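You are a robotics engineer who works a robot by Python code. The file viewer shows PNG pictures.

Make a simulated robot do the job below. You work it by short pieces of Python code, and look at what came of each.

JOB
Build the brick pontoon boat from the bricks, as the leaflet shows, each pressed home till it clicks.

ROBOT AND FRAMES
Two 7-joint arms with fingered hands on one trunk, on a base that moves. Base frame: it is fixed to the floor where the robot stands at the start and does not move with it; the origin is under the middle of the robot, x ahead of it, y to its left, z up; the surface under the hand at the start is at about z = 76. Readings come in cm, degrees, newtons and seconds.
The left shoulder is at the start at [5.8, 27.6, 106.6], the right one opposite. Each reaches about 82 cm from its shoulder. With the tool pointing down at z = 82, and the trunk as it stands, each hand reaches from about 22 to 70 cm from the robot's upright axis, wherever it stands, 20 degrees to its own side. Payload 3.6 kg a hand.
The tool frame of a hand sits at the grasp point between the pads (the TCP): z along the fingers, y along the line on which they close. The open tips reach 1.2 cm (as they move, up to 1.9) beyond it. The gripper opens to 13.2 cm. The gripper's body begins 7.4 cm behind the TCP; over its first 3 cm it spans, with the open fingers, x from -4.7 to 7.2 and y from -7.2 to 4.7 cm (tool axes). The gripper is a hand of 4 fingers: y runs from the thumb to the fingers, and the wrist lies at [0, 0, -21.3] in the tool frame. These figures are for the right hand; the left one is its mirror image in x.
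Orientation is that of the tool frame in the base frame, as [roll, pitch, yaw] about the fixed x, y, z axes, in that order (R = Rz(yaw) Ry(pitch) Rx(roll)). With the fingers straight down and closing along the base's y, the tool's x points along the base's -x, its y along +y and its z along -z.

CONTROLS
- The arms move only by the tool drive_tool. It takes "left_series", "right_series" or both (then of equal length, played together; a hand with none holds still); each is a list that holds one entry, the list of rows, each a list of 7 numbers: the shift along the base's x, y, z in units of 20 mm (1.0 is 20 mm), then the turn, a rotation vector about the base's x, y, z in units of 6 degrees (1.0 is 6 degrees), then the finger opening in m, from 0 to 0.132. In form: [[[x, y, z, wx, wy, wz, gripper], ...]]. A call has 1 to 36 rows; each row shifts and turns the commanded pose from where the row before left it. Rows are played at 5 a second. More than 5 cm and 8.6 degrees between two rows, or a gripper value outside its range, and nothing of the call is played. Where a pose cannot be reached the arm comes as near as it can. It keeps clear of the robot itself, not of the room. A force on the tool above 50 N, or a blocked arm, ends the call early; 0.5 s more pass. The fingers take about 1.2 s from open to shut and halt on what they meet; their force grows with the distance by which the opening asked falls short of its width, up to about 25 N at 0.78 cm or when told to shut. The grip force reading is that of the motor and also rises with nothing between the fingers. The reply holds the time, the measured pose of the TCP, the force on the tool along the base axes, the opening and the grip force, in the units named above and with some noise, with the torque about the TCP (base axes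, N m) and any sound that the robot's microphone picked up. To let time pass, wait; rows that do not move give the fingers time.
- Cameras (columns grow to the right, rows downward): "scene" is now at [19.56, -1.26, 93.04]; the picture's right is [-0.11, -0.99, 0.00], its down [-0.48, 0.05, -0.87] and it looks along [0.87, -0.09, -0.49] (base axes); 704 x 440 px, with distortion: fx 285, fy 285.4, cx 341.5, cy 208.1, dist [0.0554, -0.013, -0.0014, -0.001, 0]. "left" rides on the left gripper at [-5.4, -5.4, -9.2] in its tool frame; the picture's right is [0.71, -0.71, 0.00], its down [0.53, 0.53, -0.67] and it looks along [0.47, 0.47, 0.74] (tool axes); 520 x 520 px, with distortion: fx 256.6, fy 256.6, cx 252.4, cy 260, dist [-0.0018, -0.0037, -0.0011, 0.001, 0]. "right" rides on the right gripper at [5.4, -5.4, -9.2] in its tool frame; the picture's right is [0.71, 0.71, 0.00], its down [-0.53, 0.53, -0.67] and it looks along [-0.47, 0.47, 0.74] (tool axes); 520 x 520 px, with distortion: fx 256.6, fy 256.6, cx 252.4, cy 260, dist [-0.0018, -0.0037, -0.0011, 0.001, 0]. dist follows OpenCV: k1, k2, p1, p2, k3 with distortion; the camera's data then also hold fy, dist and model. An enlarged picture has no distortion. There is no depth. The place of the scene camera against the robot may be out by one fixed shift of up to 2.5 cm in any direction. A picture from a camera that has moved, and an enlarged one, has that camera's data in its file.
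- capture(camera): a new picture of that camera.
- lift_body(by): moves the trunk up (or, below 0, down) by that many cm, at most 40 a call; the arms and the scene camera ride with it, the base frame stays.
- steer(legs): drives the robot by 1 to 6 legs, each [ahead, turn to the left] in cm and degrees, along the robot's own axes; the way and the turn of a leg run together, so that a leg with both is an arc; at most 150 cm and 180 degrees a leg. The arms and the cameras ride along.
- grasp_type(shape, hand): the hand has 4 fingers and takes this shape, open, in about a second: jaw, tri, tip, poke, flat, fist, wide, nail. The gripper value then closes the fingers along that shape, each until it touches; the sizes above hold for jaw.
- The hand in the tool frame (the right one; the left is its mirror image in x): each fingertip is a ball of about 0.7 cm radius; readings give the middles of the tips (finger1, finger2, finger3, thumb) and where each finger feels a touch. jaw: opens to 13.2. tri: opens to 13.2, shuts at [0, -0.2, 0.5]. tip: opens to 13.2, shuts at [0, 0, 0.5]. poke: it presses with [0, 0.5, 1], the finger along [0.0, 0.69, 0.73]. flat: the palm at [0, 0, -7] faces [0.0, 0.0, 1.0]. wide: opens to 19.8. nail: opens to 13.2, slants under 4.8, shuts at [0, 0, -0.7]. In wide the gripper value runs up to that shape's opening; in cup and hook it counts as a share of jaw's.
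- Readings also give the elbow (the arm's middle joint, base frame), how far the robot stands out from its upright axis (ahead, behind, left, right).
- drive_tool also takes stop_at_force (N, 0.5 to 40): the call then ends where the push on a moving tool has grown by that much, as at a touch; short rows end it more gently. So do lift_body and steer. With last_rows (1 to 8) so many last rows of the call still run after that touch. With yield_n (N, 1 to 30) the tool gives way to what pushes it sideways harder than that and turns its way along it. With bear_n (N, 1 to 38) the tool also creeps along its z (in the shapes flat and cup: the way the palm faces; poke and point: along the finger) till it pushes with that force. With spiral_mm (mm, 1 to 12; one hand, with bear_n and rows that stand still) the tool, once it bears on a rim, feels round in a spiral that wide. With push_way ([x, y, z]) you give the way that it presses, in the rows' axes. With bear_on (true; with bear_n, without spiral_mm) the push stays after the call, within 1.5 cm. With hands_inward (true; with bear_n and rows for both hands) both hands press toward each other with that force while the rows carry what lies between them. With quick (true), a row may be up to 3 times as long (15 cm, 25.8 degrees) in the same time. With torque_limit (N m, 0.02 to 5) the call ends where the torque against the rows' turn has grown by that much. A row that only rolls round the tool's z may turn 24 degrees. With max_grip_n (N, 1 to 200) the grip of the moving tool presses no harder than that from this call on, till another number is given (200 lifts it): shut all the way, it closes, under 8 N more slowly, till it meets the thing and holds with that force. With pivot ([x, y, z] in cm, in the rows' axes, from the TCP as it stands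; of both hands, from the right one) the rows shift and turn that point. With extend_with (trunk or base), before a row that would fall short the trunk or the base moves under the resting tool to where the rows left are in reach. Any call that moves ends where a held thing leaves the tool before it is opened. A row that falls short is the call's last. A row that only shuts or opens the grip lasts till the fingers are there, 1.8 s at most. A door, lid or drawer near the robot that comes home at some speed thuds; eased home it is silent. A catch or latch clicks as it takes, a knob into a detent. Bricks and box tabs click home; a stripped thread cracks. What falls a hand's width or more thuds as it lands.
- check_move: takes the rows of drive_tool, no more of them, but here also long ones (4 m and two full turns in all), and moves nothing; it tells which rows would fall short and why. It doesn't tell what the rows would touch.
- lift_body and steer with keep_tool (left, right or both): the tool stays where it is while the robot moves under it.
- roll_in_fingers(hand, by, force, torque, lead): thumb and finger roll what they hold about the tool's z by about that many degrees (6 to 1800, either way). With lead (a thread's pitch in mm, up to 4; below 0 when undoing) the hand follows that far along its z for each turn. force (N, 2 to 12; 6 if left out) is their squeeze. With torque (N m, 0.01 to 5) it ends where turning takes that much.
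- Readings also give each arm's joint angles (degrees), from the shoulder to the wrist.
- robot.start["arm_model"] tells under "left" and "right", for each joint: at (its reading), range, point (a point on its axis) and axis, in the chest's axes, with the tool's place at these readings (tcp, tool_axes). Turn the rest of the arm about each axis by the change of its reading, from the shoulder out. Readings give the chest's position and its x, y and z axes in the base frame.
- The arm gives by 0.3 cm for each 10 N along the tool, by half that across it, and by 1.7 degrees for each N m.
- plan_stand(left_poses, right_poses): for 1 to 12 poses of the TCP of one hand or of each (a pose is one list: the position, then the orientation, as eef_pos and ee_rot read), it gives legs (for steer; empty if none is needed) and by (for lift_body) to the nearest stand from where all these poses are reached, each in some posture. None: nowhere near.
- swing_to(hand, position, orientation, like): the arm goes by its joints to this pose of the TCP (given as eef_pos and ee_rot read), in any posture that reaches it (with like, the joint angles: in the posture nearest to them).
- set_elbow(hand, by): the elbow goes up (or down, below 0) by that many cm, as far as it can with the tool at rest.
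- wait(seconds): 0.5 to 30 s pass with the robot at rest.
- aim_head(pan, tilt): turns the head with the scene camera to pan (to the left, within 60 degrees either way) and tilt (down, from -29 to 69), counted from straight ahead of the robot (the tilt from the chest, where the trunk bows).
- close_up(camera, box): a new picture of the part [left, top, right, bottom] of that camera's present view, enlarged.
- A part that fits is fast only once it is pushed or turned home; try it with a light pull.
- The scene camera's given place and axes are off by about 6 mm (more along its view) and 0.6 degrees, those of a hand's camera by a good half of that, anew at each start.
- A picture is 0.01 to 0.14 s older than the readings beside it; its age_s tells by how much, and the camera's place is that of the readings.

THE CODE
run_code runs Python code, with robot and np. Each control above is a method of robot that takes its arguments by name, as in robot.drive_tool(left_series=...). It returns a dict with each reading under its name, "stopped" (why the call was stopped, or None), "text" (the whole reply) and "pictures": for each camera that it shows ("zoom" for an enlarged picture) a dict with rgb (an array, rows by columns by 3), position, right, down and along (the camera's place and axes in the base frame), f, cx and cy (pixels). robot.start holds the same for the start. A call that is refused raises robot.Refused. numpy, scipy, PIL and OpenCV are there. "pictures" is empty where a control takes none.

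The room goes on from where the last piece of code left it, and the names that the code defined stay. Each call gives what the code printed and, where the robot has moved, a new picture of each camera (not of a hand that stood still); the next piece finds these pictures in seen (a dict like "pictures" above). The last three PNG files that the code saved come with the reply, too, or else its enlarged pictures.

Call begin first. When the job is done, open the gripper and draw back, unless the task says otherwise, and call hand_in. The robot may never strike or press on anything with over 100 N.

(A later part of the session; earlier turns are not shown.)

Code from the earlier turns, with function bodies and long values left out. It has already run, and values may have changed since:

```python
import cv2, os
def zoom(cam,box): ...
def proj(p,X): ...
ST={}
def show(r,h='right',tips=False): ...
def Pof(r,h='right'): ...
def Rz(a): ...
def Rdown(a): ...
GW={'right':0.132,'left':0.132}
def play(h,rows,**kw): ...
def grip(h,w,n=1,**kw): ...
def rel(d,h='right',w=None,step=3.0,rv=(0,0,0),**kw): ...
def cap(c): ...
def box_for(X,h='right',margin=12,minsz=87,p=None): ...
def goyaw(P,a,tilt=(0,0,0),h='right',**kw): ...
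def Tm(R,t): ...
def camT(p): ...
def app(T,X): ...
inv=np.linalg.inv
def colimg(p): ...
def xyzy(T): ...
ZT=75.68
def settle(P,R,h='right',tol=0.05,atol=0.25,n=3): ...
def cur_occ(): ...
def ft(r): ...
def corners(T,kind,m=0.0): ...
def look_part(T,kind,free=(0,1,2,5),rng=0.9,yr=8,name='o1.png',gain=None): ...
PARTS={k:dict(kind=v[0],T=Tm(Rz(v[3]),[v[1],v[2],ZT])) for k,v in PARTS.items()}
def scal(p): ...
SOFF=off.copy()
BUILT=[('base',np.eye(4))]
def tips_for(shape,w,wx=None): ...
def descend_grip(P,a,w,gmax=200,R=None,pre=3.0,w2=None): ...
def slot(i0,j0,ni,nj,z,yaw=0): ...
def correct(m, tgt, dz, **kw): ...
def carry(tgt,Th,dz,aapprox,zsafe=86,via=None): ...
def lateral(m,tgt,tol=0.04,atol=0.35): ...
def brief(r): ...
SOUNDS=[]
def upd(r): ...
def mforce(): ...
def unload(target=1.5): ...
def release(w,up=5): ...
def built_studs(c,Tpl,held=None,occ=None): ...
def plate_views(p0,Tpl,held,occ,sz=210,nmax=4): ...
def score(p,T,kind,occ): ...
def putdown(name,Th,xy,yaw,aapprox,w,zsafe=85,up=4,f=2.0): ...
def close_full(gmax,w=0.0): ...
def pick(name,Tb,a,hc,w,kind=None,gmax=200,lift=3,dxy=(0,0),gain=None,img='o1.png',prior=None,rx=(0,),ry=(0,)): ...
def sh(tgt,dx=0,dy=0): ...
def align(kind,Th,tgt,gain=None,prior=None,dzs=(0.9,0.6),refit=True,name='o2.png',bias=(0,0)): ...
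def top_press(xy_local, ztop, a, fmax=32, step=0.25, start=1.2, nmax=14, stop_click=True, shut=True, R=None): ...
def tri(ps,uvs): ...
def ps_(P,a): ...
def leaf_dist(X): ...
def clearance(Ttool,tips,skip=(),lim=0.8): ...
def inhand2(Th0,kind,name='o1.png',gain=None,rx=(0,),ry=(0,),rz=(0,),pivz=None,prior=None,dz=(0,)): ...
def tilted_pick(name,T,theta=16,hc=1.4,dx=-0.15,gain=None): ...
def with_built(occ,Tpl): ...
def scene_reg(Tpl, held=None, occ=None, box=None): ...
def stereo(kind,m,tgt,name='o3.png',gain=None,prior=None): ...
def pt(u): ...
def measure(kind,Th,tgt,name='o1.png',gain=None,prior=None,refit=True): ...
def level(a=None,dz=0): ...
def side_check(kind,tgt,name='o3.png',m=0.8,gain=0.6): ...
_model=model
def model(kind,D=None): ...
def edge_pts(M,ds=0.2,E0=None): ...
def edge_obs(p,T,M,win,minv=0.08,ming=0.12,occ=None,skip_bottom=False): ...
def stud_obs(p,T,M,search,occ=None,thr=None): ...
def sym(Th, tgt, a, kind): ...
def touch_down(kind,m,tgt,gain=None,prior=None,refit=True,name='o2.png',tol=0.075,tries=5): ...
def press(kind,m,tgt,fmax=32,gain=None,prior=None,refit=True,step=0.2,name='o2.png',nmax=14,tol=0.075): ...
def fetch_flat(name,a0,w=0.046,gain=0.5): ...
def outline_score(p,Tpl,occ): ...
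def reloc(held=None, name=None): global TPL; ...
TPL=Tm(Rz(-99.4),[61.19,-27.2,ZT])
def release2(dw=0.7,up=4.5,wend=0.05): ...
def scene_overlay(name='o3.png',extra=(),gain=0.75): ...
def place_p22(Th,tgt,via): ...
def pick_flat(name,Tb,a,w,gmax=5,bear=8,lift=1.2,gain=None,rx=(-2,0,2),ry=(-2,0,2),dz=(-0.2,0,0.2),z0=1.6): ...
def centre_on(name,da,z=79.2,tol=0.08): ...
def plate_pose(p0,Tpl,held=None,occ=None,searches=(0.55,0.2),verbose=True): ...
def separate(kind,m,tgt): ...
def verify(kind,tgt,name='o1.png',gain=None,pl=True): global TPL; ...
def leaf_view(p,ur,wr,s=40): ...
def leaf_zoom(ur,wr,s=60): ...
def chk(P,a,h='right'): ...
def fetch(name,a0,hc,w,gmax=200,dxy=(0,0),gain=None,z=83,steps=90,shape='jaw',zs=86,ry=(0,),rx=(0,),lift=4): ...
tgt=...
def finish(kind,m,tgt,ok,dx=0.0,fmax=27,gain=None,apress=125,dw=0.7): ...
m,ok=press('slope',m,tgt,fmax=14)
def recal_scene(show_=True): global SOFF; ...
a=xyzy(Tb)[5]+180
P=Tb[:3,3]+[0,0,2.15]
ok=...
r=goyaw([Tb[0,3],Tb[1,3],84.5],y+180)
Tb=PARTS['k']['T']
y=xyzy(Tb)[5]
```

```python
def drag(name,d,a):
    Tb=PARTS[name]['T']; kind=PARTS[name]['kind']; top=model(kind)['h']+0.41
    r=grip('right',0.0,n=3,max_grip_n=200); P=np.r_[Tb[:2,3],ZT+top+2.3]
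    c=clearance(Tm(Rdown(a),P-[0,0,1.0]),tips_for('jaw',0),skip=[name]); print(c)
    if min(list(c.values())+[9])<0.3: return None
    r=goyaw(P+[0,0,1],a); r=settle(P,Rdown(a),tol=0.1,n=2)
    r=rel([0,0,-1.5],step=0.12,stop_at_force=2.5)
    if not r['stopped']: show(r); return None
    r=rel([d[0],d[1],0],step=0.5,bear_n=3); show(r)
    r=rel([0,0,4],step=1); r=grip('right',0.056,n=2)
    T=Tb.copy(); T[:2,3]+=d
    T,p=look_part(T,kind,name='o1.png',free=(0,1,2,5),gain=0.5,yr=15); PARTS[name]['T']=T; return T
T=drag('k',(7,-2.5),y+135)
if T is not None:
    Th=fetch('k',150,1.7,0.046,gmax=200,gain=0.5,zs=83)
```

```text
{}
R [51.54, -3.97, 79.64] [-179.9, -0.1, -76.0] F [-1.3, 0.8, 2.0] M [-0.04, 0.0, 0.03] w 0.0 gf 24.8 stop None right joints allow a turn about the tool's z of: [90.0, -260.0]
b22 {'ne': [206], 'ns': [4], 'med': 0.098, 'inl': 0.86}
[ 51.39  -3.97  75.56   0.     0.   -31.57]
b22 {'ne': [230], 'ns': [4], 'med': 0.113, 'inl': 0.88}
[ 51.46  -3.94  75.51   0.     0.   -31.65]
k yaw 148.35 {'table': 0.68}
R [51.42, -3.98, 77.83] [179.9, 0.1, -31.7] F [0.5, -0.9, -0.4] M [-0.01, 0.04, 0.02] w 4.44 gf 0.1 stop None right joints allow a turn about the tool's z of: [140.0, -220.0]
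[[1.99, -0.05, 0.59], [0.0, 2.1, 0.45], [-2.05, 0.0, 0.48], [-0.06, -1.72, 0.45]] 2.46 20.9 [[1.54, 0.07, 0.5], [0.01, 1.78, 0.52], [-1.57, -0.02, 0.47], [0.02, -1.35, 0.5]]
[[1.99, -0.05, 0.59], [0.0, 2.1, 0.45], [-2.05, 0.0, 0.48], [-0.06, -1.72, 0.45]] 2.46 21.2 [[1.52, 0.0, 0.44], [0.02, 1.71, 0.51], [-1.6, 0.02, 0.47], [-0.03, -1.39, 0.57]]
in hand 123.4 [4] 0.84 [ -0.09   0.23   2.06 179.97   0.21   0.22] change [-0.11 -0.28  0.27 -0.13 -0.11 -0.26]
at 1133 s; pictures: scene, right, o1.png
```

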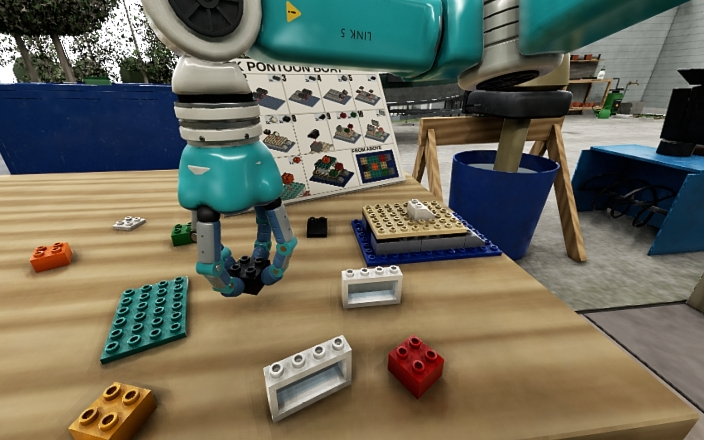

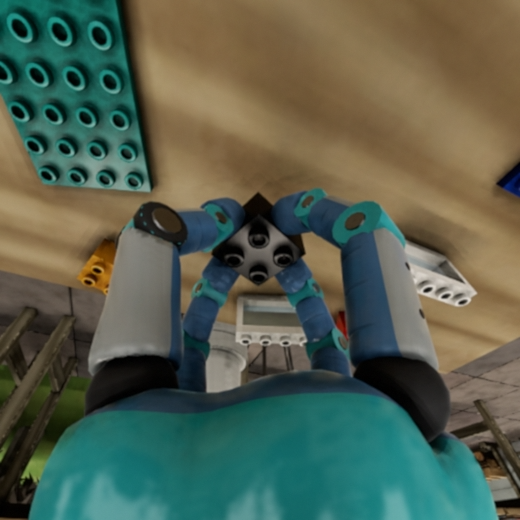

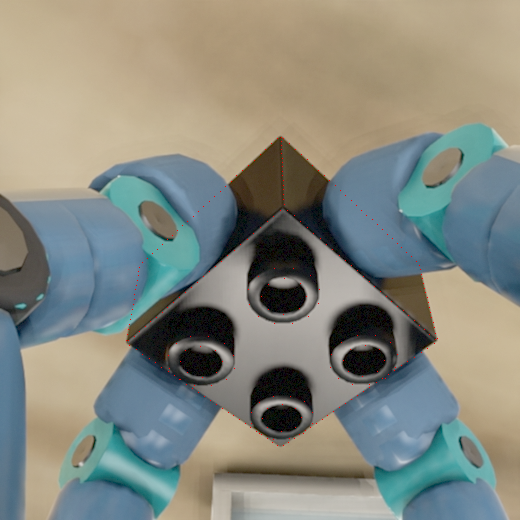

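```python
def place(kind,Th,tgt,a=81,via=None,gain=None,fmax=20,zsafe=86,dz=1.8,prior=None,bias=(0,0),dzs=(0.9,0.6)):
    Th=sym(Th,tgt,a,kind)
    Tt=TPL@tgt@inv(Th); Tt[2,3]-=0.27
    c=clearance(Tt,ST['right_fingertips']); print(c)
    carry(sh(tgt,*bias),Th,dz,a,zsafe=zsafe,via=via)
    if ST['last']['stopped']: return None,False
    m,ok=align(kind,Th,tgt,gain=gain,prior=prior,bias=bias,dzs=dzs); print('aligned',ok)
    if np.hypot(*m['err'][:2])>0.2 or m['n']<8: return m,False
    return press(kind,m,tgt,fmax=fmax,gain=gain,prior=prior)
tgt=slot(1,3,2,2,3.84)
m,ok=place('b22',Th,tgt,gain=0.5,via=((60,-10,85),100),zsafe=85); print(ok)
if ok: finish('b22',m,tgt,ok,gain=0.5,dw=1.2)
```

```text
{'B11tan': 0.23}
yaw 81.09676441758761
R [61.56, -22.74, 83.46] [179.8, 0.2, -98.9] F [0.8, 0.2, 0.2] M [-0.01, -0.01, -0.02] w 2.48 gf 21.4 stop None right_touch: [[1.47, -0.04, 0.51], [0.03, 1.69, 0.46], [-1.62, 0.04, 0.51], [0.03, -1.34, 0.43]] | right joints allow a turn about the tool's z of: [90.0, -250.0]
  plate n=35/35 med=0.11 [ 60.39 -28.99  75.74  -0.    -0.14 -99.06] scene n=50 0.13
    held [145, 133] [4, 2] 0.85 [ -0.05   0.19   2.   179.59   0.51   0.3 ]  ERR [ 0.01 -0.04  1.91 -0.51 -0.27 -0.04]
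  plate n=30/31 med=0.14 [ 60.54 -28.9   75.68  -0.05  -0.02 -99.14] scene n=45 0.12
    held [144, 128] [4, 2] 0.85 [ -0.06   0.19   2.   179.44   0.29   0.37]  ERR [-0.02  0.03  0.85  0.18  0.24 -0.13]
  plate n=33/33 med=0.14 [ 60.33 -29.07  75.61  -0.13   0.02 -99.15] scene n=44 0.12
    held [144, 134] [4, 2] 0.87 [ -0.04   0.19   2.   179.39   0.42   0.3 ]  ERR [ 0.03 -0.03  0.66  0.02 -0.24  0.25]
aligned True
  plate n=31/32 med=0.14 [ 60.31 -29.    75.73  -0.11   0.   -99.06] scene n=42 0.12
    held [142, 133] [4, 2] 0.86 [ -0.04   0.2    1.97 179.35   0.31   0.47]  ERR [ 0.01 -0.02  0.34 -0.04 -0.1  -0.02]
    F [-0.6, 0.1, 1.5] True
  ** SOUND 1150.8 heard: click
  press [(5.5, 81.86), (7.2, 81.84), (10.7, 81.79), (8.8, 81.45), (10.9, 81.5)] [-0.05  0.17 10.89] 
  plate n=27/30 med=0.16 [ 60.44 -28.95  75.74  -0.08  -0.11 -99.18] scene n=42 0.13
    held [126, 109] [4, 2] 0.88 [ -0.04   0.21   1.91 178.86   0.47   0.54]  ERR [ 0.   -0.03  0.02 -0.16 -0.05 -0.06]
True
  unloaded [-0.06 -0.35 -0.23]
[[2.51, 0.05, 0.5], [0.08, 2.54, 0.54], [-2.57, -0.03, 0.54], [0.03, -2.53, 0.45]] 3.79 0.2 None
  plate n=44/52 med=0.09 [ 60.26 -29.05  75.67  -0.09   0.01 -98.91]  outline [((0, 0), 225), ((-1, 0), 154), ((1, 0), 148)]
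  plate n=42/43 med=0.09 [ 60.26 -29.06  75.68  -0.09   0.02 -98.99]
    verify 46 [4, 4] 0.84 [ 0.   -0.01  0.01  0.16  0.15 -0.  ] corner gaps [0.01 0.02 0.   0.01]
clicked True [ 60.26 -29.06  75.68   0.     0.   -98.99]
at 1166 s; pictures: scene, right, o2.png, o3.png
```

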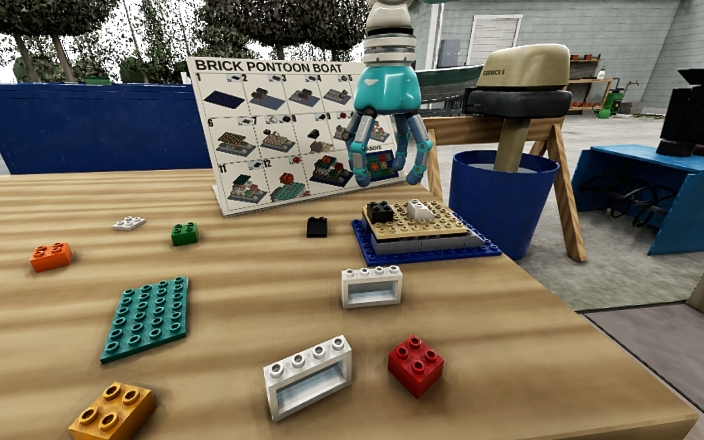

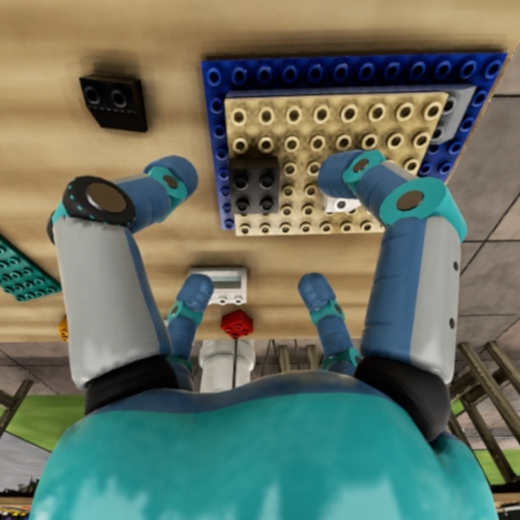

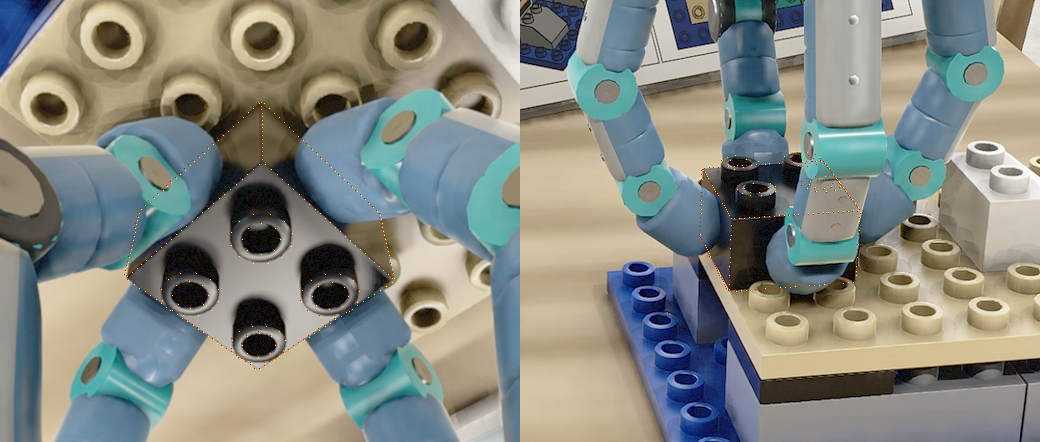

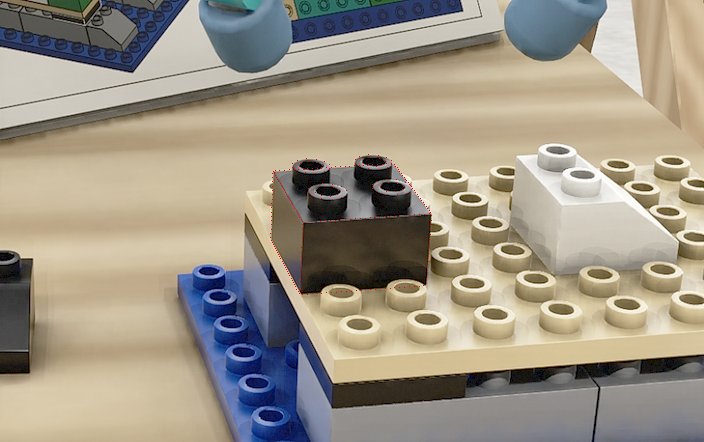

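```python
Th=fetch('sk',164,1.45,0.046,gmax=12,gain=0.5,steps=180,zs=86,z=82.5,ry=(0,4,8))
if Th is not None:
    tgt=slot(1,3,2,2,5.76,180)
    r=rel([0,0,5],step=1.5); r=goyaw([64,-16,87],90); Th=inhand2(Th,'slope',gain=0.5,ry=(-2,0,2),name=None)
    Tt=TPL@tgt@inv(Th); Tt[2,3]-=0.27; print(clearance(Tt,ST['right_fingertips']))
    carry(tgt,Th,1.8,81,zsafe=87)
    m,ok=align('slope',Th,tgt,gain=0.5); print(ok)
```

```text
slope {'ne': [188], 'ns': [2], 'med': 0.058, 'inl': 0.85}
[ 66.86 -14.12  75.69   0.     0.   163.33]
sk yaw 163.33 {'table': 0.43}
R [66.79, -14.02, 77.57] [-179.8, 0.2, -16.7] F [-0.4, -0.1, -0.5] M [0.0, -0.03, 0.01] w 4.65 gf 0.1 stop None right joints allow a turn about the tool's z of: [200.0, -160.0]
[[1.9, -0.01, 0.47], [0.0, 2.0, 0.57], [-1.82, 0.03, 0.43], [0.04, -2.09, 0.38]] 2.9 12.0 [[1.52, 0.01, 0.5], [0.07, 1.61, 0.49], [-1.48, 0.02, 0.87], [-0.03, -1.59, 0.44]]
[[1.9, -0.01, 0.47], [0.0, 2.0, 0.57], [-1.78, 0.06, 0.49], [0.03, -1.99, 0.45]] 2.9 8.5 [[1.46, 0.0, 0.51], [0.06, 1.57, 0.49], [-1.49, -0.04, 0.88], [-0.02, -1.56, 0.5]]
in hand 122.4 [2] 0.94 [  -0.08    0.06    1.87 -179.18   -5.68 -179.76] change [ 0.18 -0.02  0.01  0.63  5.48 -0.32]
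in hand 128.2 [2] 0.96 [  -0.09    0.07    1.87 -179.52   -5.57 -179.75] change [ 0.01  0.    0.01 -0.34 -0.11 -0.01]
{'B13b22': 0.25}
yaw 81.28155317730538
R [61.32, -23.05, 85.17] [-179.4, 5.6, -98.7] F [-0.5, -0.7, 0.7] M [0.01, 0.02, 0.0] w 2.97 gf 8.3 stop None right_touch: [[1.44, -0.05, 0.51], [0.0, 1.65, 0.37], [-1.49, 0.12, 0.81], [0.02, -1.55, 0.39]] | right joints allow a turn about the tool's z of: [90.0, -240.0]
  plate n=38/38 med=0.10 [ 60.4  -28.94  75.74  -0.12   0.08 -98.97] scene n=48 0.12
    held [145, 94] [2, 0] 0.9 [  -0.04    0.01    1.8  -179.56   -6.2  -179.47]  ERR [-0.22  0.04  1.88 -0.22  0.68 -0.33]
  plate n=34/34 med=0.12 [ 60.48 -28.91  75.67  -0.06   0.02 -98.81] scene n=46 0.12
    held [142, 96] [2, 0] 0.85 [  -0.03    0.01    1.81 -179.54   -6.93 -179.5 ]  ERR [-0.    0.    0.89  0.26  0.85 -0.31]
  plate n=32/34 med=0.12 [ 60.37 -28.99  75.68   0.01  -0.1  -98.95] scene n=45 0.10
    held [142, 93] [2, 0] 0.86 [  -0.03    0.01    1.8  -179.59   -6.56 -179.39]  ERR [ 0.    0.07  0.62  0.09 -0.44  0.1 ]
True
at 1196 s; pictures: scene, right, o1.png, o2.png
```

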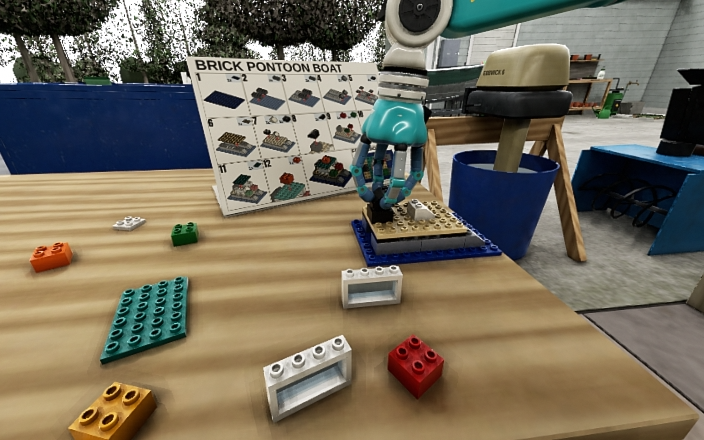

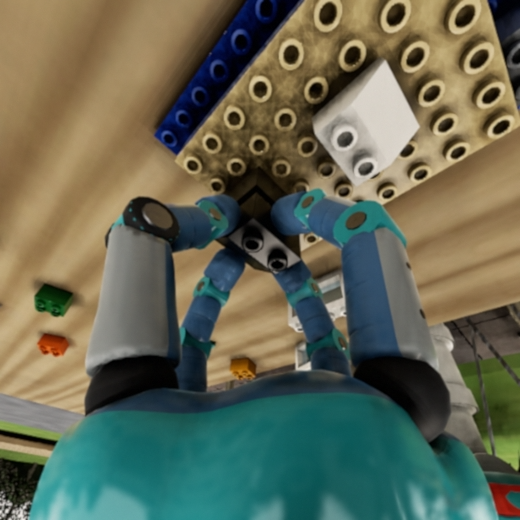

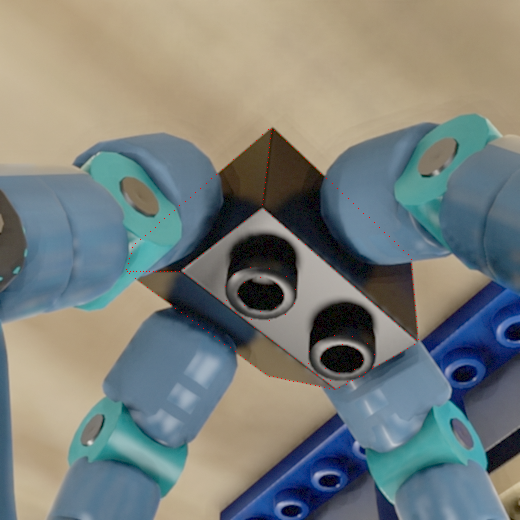

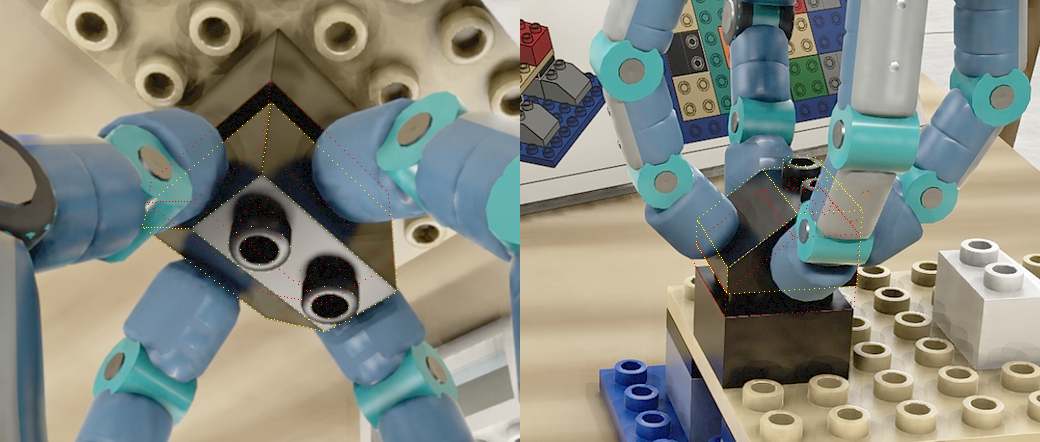

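```python
def push(fmax=22,step=0.2,nmax=14):
    n0=len(SOUNDS); w=GW['right']; F=np.zeros(3); log=[]
    for k in range(nmax):
        if len(SOUNDS)>n0: break
        r=play('right',[[F[0]/150/2,F[1]/150/2,-step/2,0,0,0,w]]+[[0,0,0,0,0,0,w]]*3); F=np.array(r.get('right_mean force',r['right_contact_force']))
        log.append((round(float(F[2]),1),r['right_eef_pos'][2]))
        if r['stopped'] or F[2]>fmax: break
    print('  press',log,F,ST['last']['stopped'] or ''); return len(SOUNDS)>n0
m,ok=touch_down('slope',m,tgt,gain=0.5); print(ok)
if ok:
    r=grip('right',0.0,n=5,max_grip_n=22); ft(r)
    ok=push(23); m=measure('slope',m['Th'],tgt,gain=0.5,name='o2.png'); print(ok)
    if ok: finish('slope',m,tgt,ok,gain=0.5,dw=1.2)
```

```text
plate n=32/33 med=0.12 [ 60.27 -28.96  75.69  -0.03  -0.04 -98.94] scene n=45 0.10
    held [132, 99] [2, 0] 0.85 [  -0.05    0.01    1.78  179.85   -6.73 -179.44]  ERR [-0.06  0.08  0.44 -0.51 -0.32  0.14]
    F [0.0, 1.5, 2.0] True
  plate n=32/33 med=0.14 [ 60.41 -28.95  75.67  -0.03  -0.05 -98.96] scene n=45 0.12
    held [133, 101] [2, 1] 0.87 [  -0.05    0.02    1.78  179.92   -6.86 -179.55]  ERR [-0.06  0.15  0.44 -0.45 -0.2   0.26]
    F [-0.3, 0.8, 1.9] True
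  plate n=30/31 med=0.13 [ 60.28 -29.    75.74  -0.12   0.03 -99.02] scene n=45 0.10
    held [132, 99] [2, 1] 0.85 [  -0.05    0.03    1.8   179.9    -7.41 -179.46]  ERR [-0.06  0.26  0.44 -0.45  0.24  0.14]
    F [-1.1, 1.3, 2.9] True
  plate n=31/31 med=0.10 [ 60.32 -29.17  75.77  -0.13  -0.07 -98.82] scene n=45 0.11
    held [127, 106] [2, 1] 0.87 [  -0.06    0.02    1.79  179.87   -7.21 -179.46]  ERR [-0.06  0.49  0.43 -0.49  0.14  0.05]
    F [0.9, 0.5, 1.7] True
  plate n=31/31 med=0.10 [ 60.43 -29.13  75.72  -0.15   0.04 -98.85] scene n=44 0.12
    held [135, 115] [2, 1] 0.88 [  -0.08    0.03    1.81  179.91   -7.32 -179.57]  ERR [-0.06  0.83  0.44 -0.47  0.16  0.18]
    F [-0.6, 1.1, 2.0] True
False
at 1209 s; pictures: scene, right, o2.png
```

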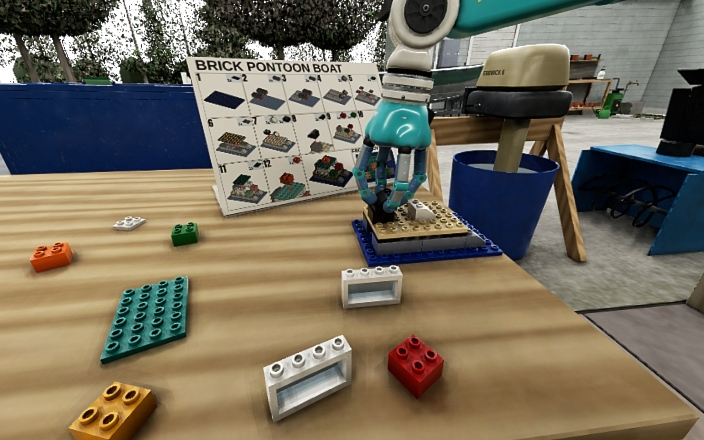

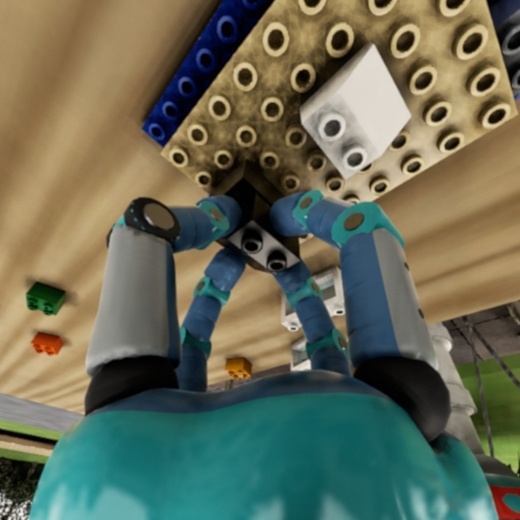

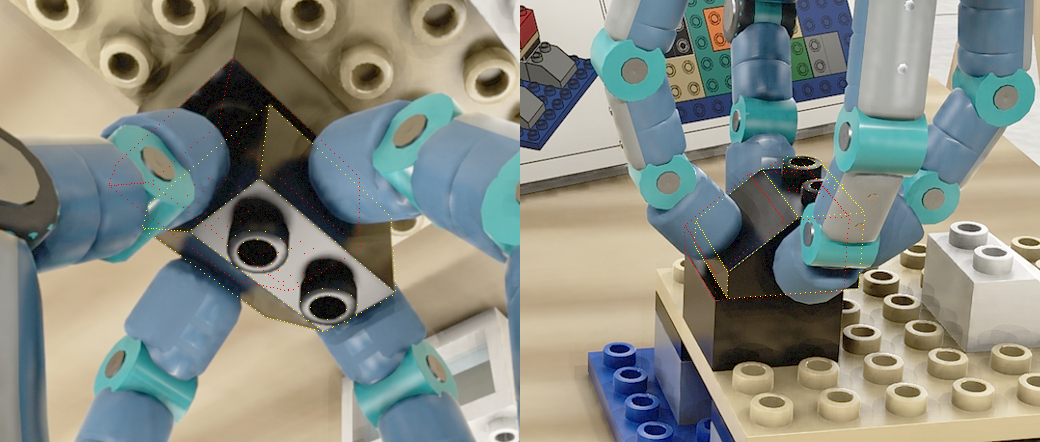

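```python
def touch_down(kind,m,tgt,gain=None,prior=None,refit=True,name='o2.png',tol=0.075,tries=5):
    for k in range(tries):
        e=m['err']
        if k>0 or e[2]<0.5:
            d=(m['Tpl']@tgt)[:3,:3]@np.array([-e[0],-e[1],0.0])
            r=rel(d*0.8+[0,0,0.2],rv=(0,0,-e[5]*0.7 if abs(e[5])>0.7 else 0))
            r=rel([0,0,-0.7],step=0.1,stop_at_force=3.5)
        else: r=rel([0,0,-(e[2]+0.1)],step=0.1,stop_at_force=3.5)
        m=measure(kind,m['Th'],tgt,name=name,gain=gain,prior=prior,refit=refit); print('    F',r['right_contact_force'],bool(r['stopped']))
        if np.hypot(*m['err'][:2])<tol and abs(m['err'][5])<1.5: return m,True
        if np.hypot(*m['err'][:2])>0.3: break
    return m,False
r=rel([0,0,0.6]); m=measure('slope',m['Th'],tgt,gain=0.5,name=None); correct(m,tgt,0.9)
m,ok=align('slope',m['Th'],tgt,gain=0.5,dzs=(0.62,)); print(ok)
m,ok=touch_down('slope',m,tgt,gain=0.5); print(ok)
if ok:
    r=grip('right',0.0,n=5,max_grip_n=22); ft(r)
    ok=push(23); m=measure('slope',m['Th'],tgt,gain=0.5,name='o2.png'); print(ok)
    if ok: finish('slope',m,tgt,ok,gain=0.5,dw=1.2)
```

```text
plate n=32/34 med=0.12 [ 60.29 -29.08  75.71  -0.09  -0.08 -98.8 ] scene n=45 0.12
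    held [131, 116] [2, 1] 0.85 [  -0.07    0.04    1.84 -179.75   -8.14 -179.43]  ERR [-0.04  0.83  0.93 -0.07  1.16 -0.01]
  plate n=34/35 med=0.11 [ 60.34 -29.08  75.61  -0.16   0.01 -98.74] scene n=45 0.12
    held [139, 114] [2, 1] 0.87 [  -0.08    0.03    1.84 -179.93   -8.12 -179.51]  ERR [-0.   -0.07  0.97 -0.41 -0.18  0.11]
  plate n=33/34 med=0.14 [ 60.3  -28.97  75.71  -0.26   0.02 -98.64] scene n=45 0.13
    held [137, 120] [2, 1] 0.91 [  -0.07    0.03    1.84 -179.84   -8.15 -179.56]  ERR [ 0.02  0.05  0.51 -0.33 -0.13  0.16]
True
  plate n=32/34 med=0.15 [ 60.26 -29.09  75.69  -0.21   0.01 -98.75] scene n=45 0.12
    held [134, 117] [2, 1] 0.87 [  -0.08    0.02    1.82  179.87   -8.55 -179.62]  ERR [ 0.01  0.01  0.34 -0.39  0.16  0.17]
    F [1.0, -1.1, 2.3] True
True
[[1.65, 0.06, 0.45], [-0.03, 1.91, 0.37], [-1.83, -0.04, 0.47], [-0.02, -1.93, 0.44]] 2.93 21.7 [[1.41, 0.02, 0.46], [0.05, 1.64, 0.39], [-1.58, 0.05, 1.12], [0.04, -1.61, 0.4]]
  ** SOUND 1223.5 heard: click
  press [(3.8, 83.55), (7.8, 83.46), (8.5, 83.36), (9.9, 83.25), (11.7, 83.24), (15.3, 83.2)] [-1.08 -0.25 15.3 ] 
  plate n=30/33 med=0.14 [ 60.42 -29.09  75.72  -0.14   0.02 -98.69] scene n=45 0.11
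    held [132, 101] [2, 1] 0.81 [  -0.09    0.02    1.73  179.86   -8.21 -179.26]  ERR [ 0.02 -0.    0.01 -0.47 -0.37 -0.08]
True
  unloaded [-0.24  0.12  0.03]
[[2.63, 0.04, 0.5], [0.01, 2.72, 0.62], [-2.66, -0.06, 0.52], [-0.03, -2.66, 0.53]] 4.08 0.0 None
  plate n=44/50 med=0.08 [ 60.17 -29.25  75.58  -0.04   0.02 -98.93]  outline [((0, 0), 206), ((1, 0), 160), ((1, -1), 137)]
  plate n=38/38 med=0.10 [ 60.27 -29.17  75.57  -0.02   0.01 -98.9 ]
    verify 45 [2, 2] 0.83 [-0.   -0.    0.   -0.08  0.13  0.28] corner gaps [ 0.01  0.   -0.   -0.01]
clicked True [ 60.27 -29.17  75.68   0.     0.   -98.9 ]
at 1238 s; pictures: scene, right, o2.png, o3.png
```

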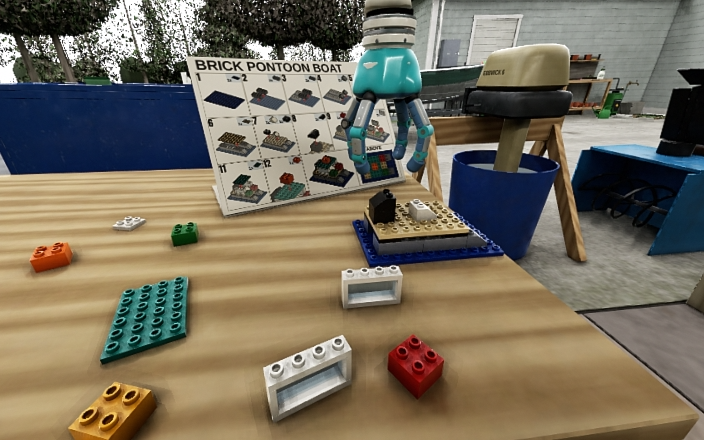

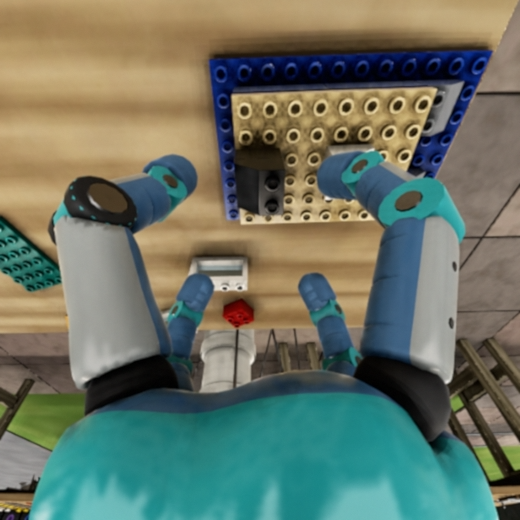

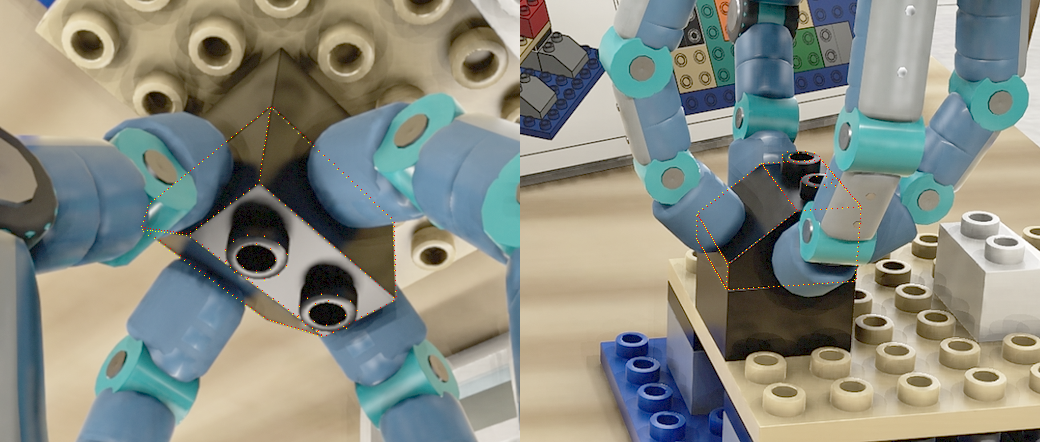

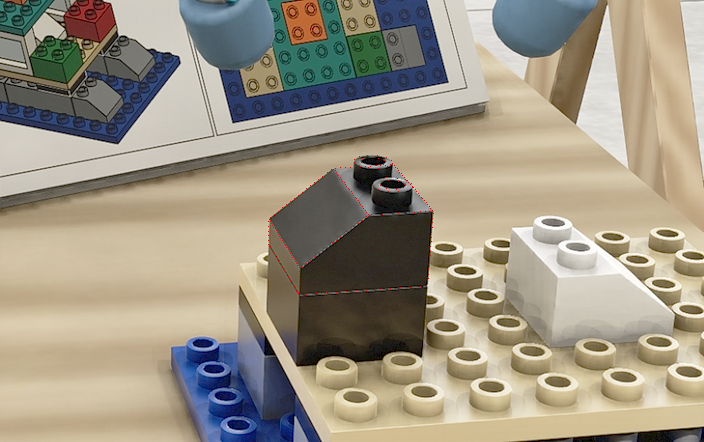

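```python
THR=0.35
r=upd(robot.lift_body(by=7)); print(r['chest position'],r['stopped'],r['right_eef_pos'])
r=upd(robot.aim_head(pan=-48,tilt=32))
r=goyaw([60,-27,90],125); reloc(); recal_scene(); scene_overlay()
Tb=PARTS['red']['T']; y=xyzy(Tb)[5]
print(clearance(Tm(Rdown(y+90),np.r_[Tb[:2,3],ZT+1.9]),tips_for('jaw',4.5),skip=['red']))
for z in(86,83,78): chk([40.6,-16.9,z],112)
```

```text
[7.02, -6.04, 117.37] None [61.35, -22.69, 96.13]
  plate n=48/48 med=0.08 [ 60.33 -29.15  75.75   0.01   0.   -98.85]  outline [((0, 0), 228), ((1, 0), 122), ((-1, 0), 120)]
  scene shift [ 0.03 -0.12  0.13] [-1.038  0.769  1.474]
  scene 47 0.11
{'table': 0.65}
[40.6, -16.9, 86] 112 right hand would fall short: row 3 (row 3: joint 4, 6 at its end (1 is at the shoulder); short by 2.2 cm and 1.0 degrees; the last pose is in reach with the trunk moved by 5.0 cm; with extend_with the robot looks for a place from which the rows are in reach)
[40.6, -16.9, 83] 112 every row is in reach
[40.6, -16.9, 78] 112 every row is in reach
at 1242 s; pictures: scene, right, left, o3.png
```

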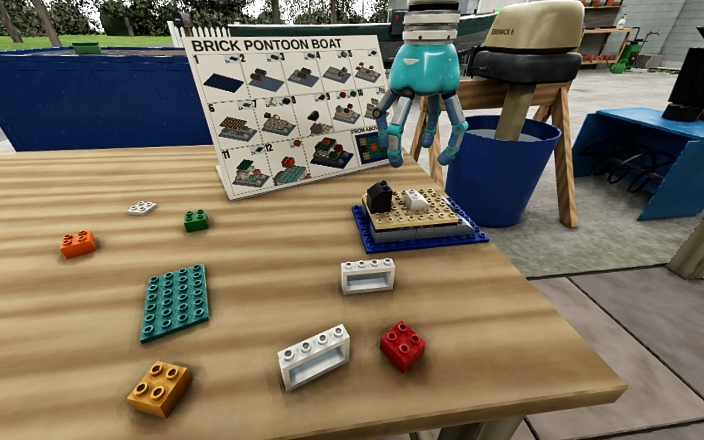

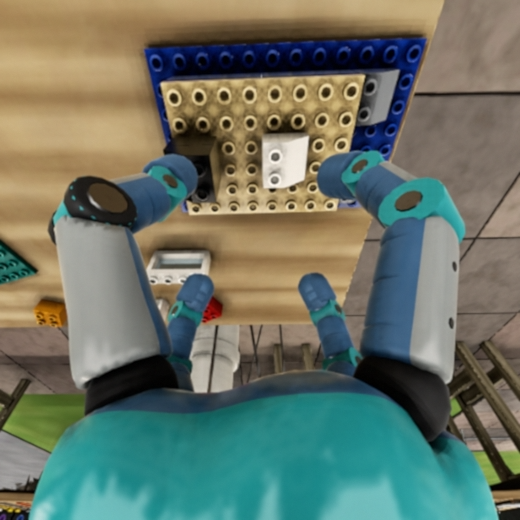

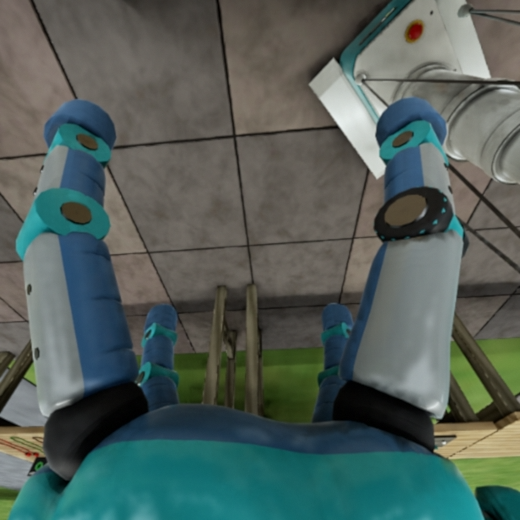

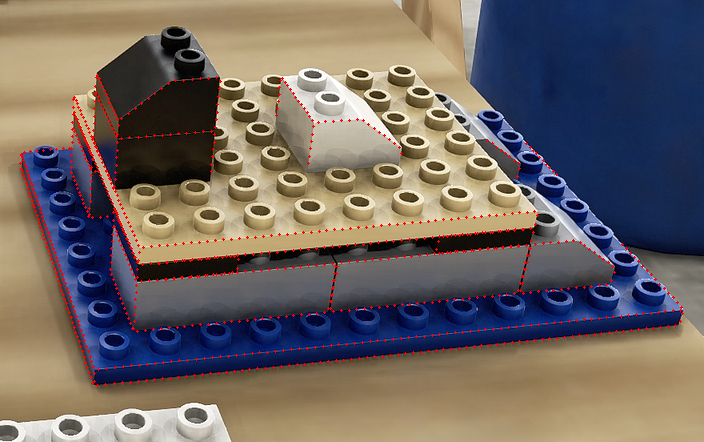

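```python
r=goyaw([50,-27,88],112,w=0.056); r=goyaw([46,-25,83],112)
Th=fetch('red',112,1.7,0.046,zs=82.8,z=82.3,lift=4.5)
if Th is not None:
    tgt=slot(7,5,2,2,3.84)
    r=goyaw([47,-26,83],100); r=goyaw([51,-30,87],90)
    m,ok=place('b22',Th,tgt,zsafe=87); print(ok)
    if ok: finish('b22',m,tgt,ok,dw=1.2)
```

```text
b22 {'ne': [220], 'ns': [4], 'med': 0.057, 'inl': 0.95}
[ 40.48 -16.93  75.58   0.     0.    20.73]
red yaw 110.73 {'table': 0.68}
R [40.4, -16.9, 77.94] [-179.5, 0.0, -69.7] F [0.1, -0.1, 0.0] M [0.04, -0.04, 0.0] w 4.44 gf 0.2 stop None right joints allow a turn about the tool's z of: [120.0, -310.0]
[[1.85, -0.04, 0.46], [-0.01, 2.03, 0.5], [-1.95, 0.01, 0.4], [0.03, -1.79, 0.47]] 2.6 24.9 [[1.62, 0.04, 0.41], [-0.02, 1.71, 0.49], [-1.66, 0.0, 0.47], [0.01, -1.56, 0.47]]
[[1.85, -0.04, 0.46], [-0.01, 2.03, 0.5], [-1.95, 0.01, 0.4], [0.03, -1.79, 0.47]] 2.6 25.5 [[1.57, 0.04, 0.42], [-0.06, 1.73, 0.55], [-1.62, -0.02, 0.53], [-0.02, -1.42, 0.47]]
in hand 128.7 [4] 0.92 [ -0.04   0.17   2.14 179.96  -0.47 -89.89] change [-0.22  0.1   0.22 -0.04 -0.03 -0.54]
{'B11tan': 0.3}
yaw 81.25624003961619
R [63.16, -32.99, 83.35] [-179.2, 0.1, -98.6] F [0.1, 0.2, -0.4] M [0.0, 0.01, 0.03] w 2.61 gf 25.1 stop None right_touch: [[1.64, 0.06, 0.38], [-0.03, 1.7, 0.43], [-1.64, 0.06, 0.44], [-0.05, -1.49, 0.54]] | right joints allow a turn about the tool's z of: [110.0, -230.0]
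  plate n=18/18 med=0.09 [ 60.46 -29.2   75.75  -0.08   0.07 -98.96] scene n=47 0.10
    held [146, 122] [4, 3] 0.9 [  0.01   0.14   2.09 179.69   0.16   0.08]  ERR [ 0.08 -0.11  1.7   0.56 -0.23  0.27]
  plate n=17/18 med=0.06 [ 60.37 -29.22  75.77  -0.12   0.19 -98.98] scene n=45 0.11
    held [140, 98] [4, 3] 0.91 [  0.01   0.13   2.09 179.73   0.12   0.05]  ERR [ 0.08  0.03  0.87  0.05 -0.12  0.33]
  plate n=16/17 med=0.06 [ 60.3  -29.15  75.66  -0.17   0.05 -98.98] scene n=45 0.11
    held [140, 88] [4, 2] 0.9 [  0.01   0.13   2.09 179.77   0.07   0.05]  ERR [-0.01  0.05  0.61  0.03 -0.11 -0.17]
aligned True
  plate n=18/18 med=0.07 [ 60.44 -29.3   75.72  -0.17   0.05 -98.86] scene n=44 0.11
    held [141, 85] [4, 3] 0.92 [  0.02   0.13   2.07 179.65   0.31  -0.01]  ERR [-0.   -0.    0.33 -0.08 -0.36 -0.13]
    F [-1.5, -1.1, 1.9] True
  ** SOUND 1273.1 heard: click
  press [(5.4, 81.92), (9.2, 81.87), (9.7, 81.81), (10.7, 81.59)] [-0.11 -1.78 10.67] 
  plate n=18/18 med=0.05 [ 60.42 -29.1   75.74  -0.12   0.06 -98.86] scene n=45 0.12
    held [143, 68] [4, 3] 0.91 [  0.02   0.14   2.03 179.41   0.19  -0.02]  ERR [-0.   -0.01 -0.01 -0.07 -0.16 -0.12]
True
  unloaded [ 1.24 -0.1   1.62]
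[[2.53, 0.05, 0.39], [0.03, 2.55, 0.54], [-2.52, -0.03, 0.53], [-0.01, -2.53, 0.43]] 3.74 0.0 None
  plate n=38/45 med=0.09 [ 60.22 -29.25  75.69  -0.13   0.05 -99.03]  outline [((0, 0), 321), ((1, 0), 271), ((-1, 0), 234)]
  plate n=41/41 med=0.09 [ 60.21 -29.26  75.7   -0.12   0.06 -99.  ]
    verify 45 [4, 4] 0.91 [ 0.   -0.01  0.   -0.1  -0.17 -0.15] corner gaps [ 0.   -0.    0.01  0.  ]
clicked True [ 60.21 -29.26  75.68   0.     0.   -99.  ]
at 1285 s; pictures: scene, right, o1.png, o2.png, o3.png
```

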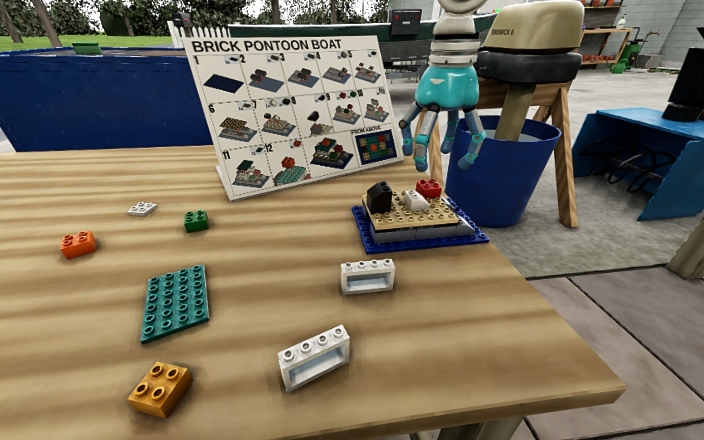

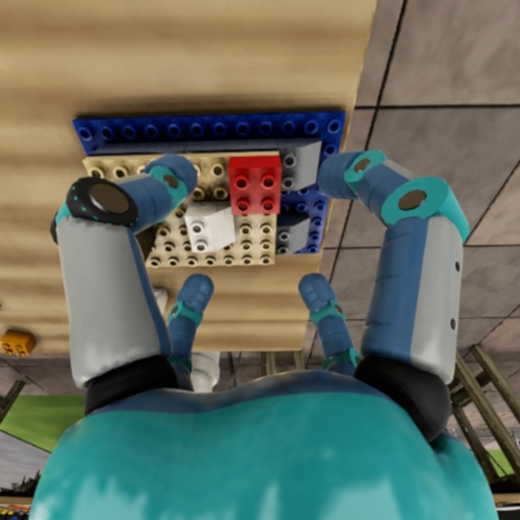

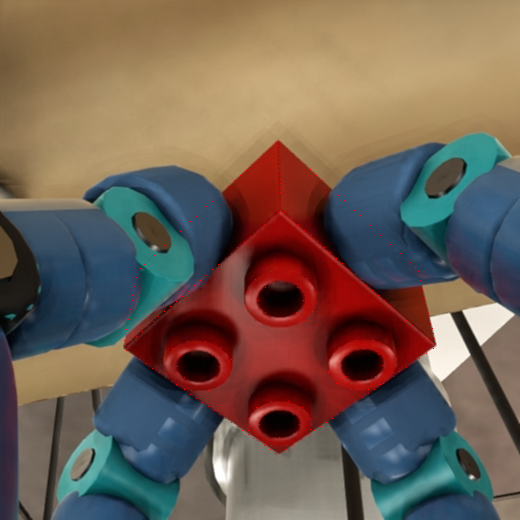

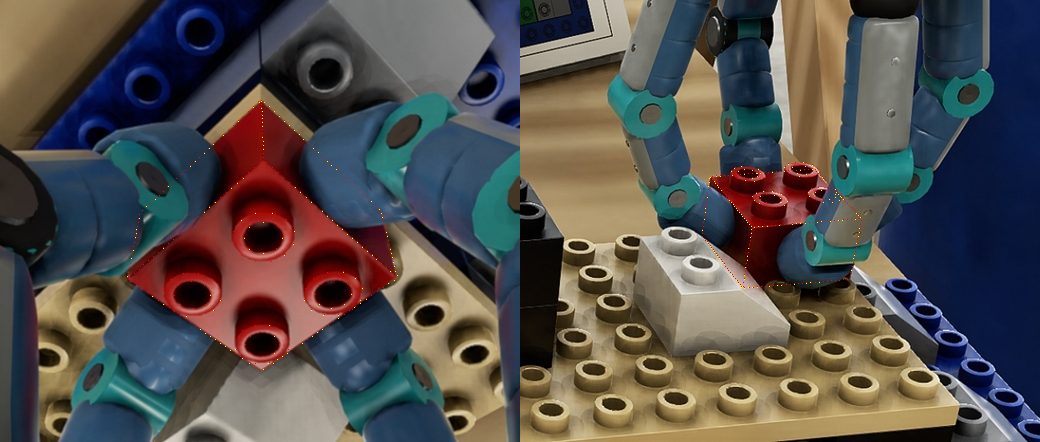

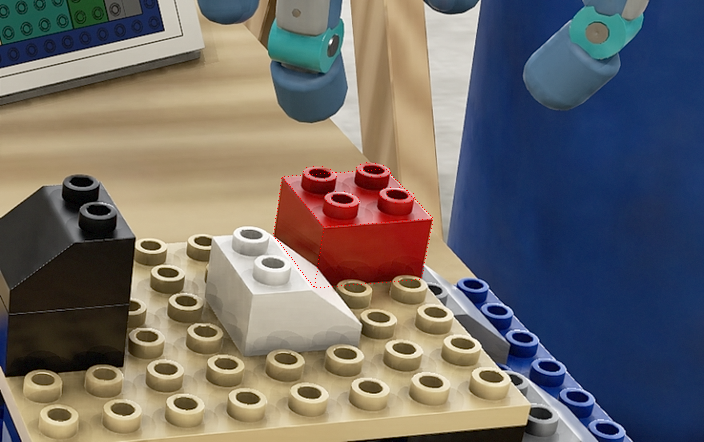

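```python
r=rel([0,0,2]); r=goyaw([62,-8,89],110,w=0.056)
Tb=PARTS['green']['T']; y=xyzy(Tb)[5]
print(clearance(Tm(Rdown(y+90),np.r_[Tb[:2,3],ZT+1.9]),tips_for('jaw',4.6),skip=['green']))
if not(chk([71.2,5.7,84],95) and chk([71.2,5.7,77.8],95)):
    r=upd(robot.lift_body(by=-4)); print(r['chest position'],Pof(ST)); print(chk([71.2,5.7,77.8],95))
```

```text
{'table': 0.65}
[71.2, 5.7, 84] 95 every row is in reach
[71.2, 5.7, 77.8] 95 right hand would fall short: row 2 (row 2: the arm is stretched; short by 0.3 cm and 0.0 degrees; the last pose is in reach with the trunk moved by -15.0 cm; with extend_with the robot looks for a place from which the rows are in reach)
[7.11, -5.86, 113.65] [62.24 -7.92 85.18]
[71.2, 5.7, 77.8] 95 every row is in reach
True
at 1289 s; pictures: scene, right, left
```

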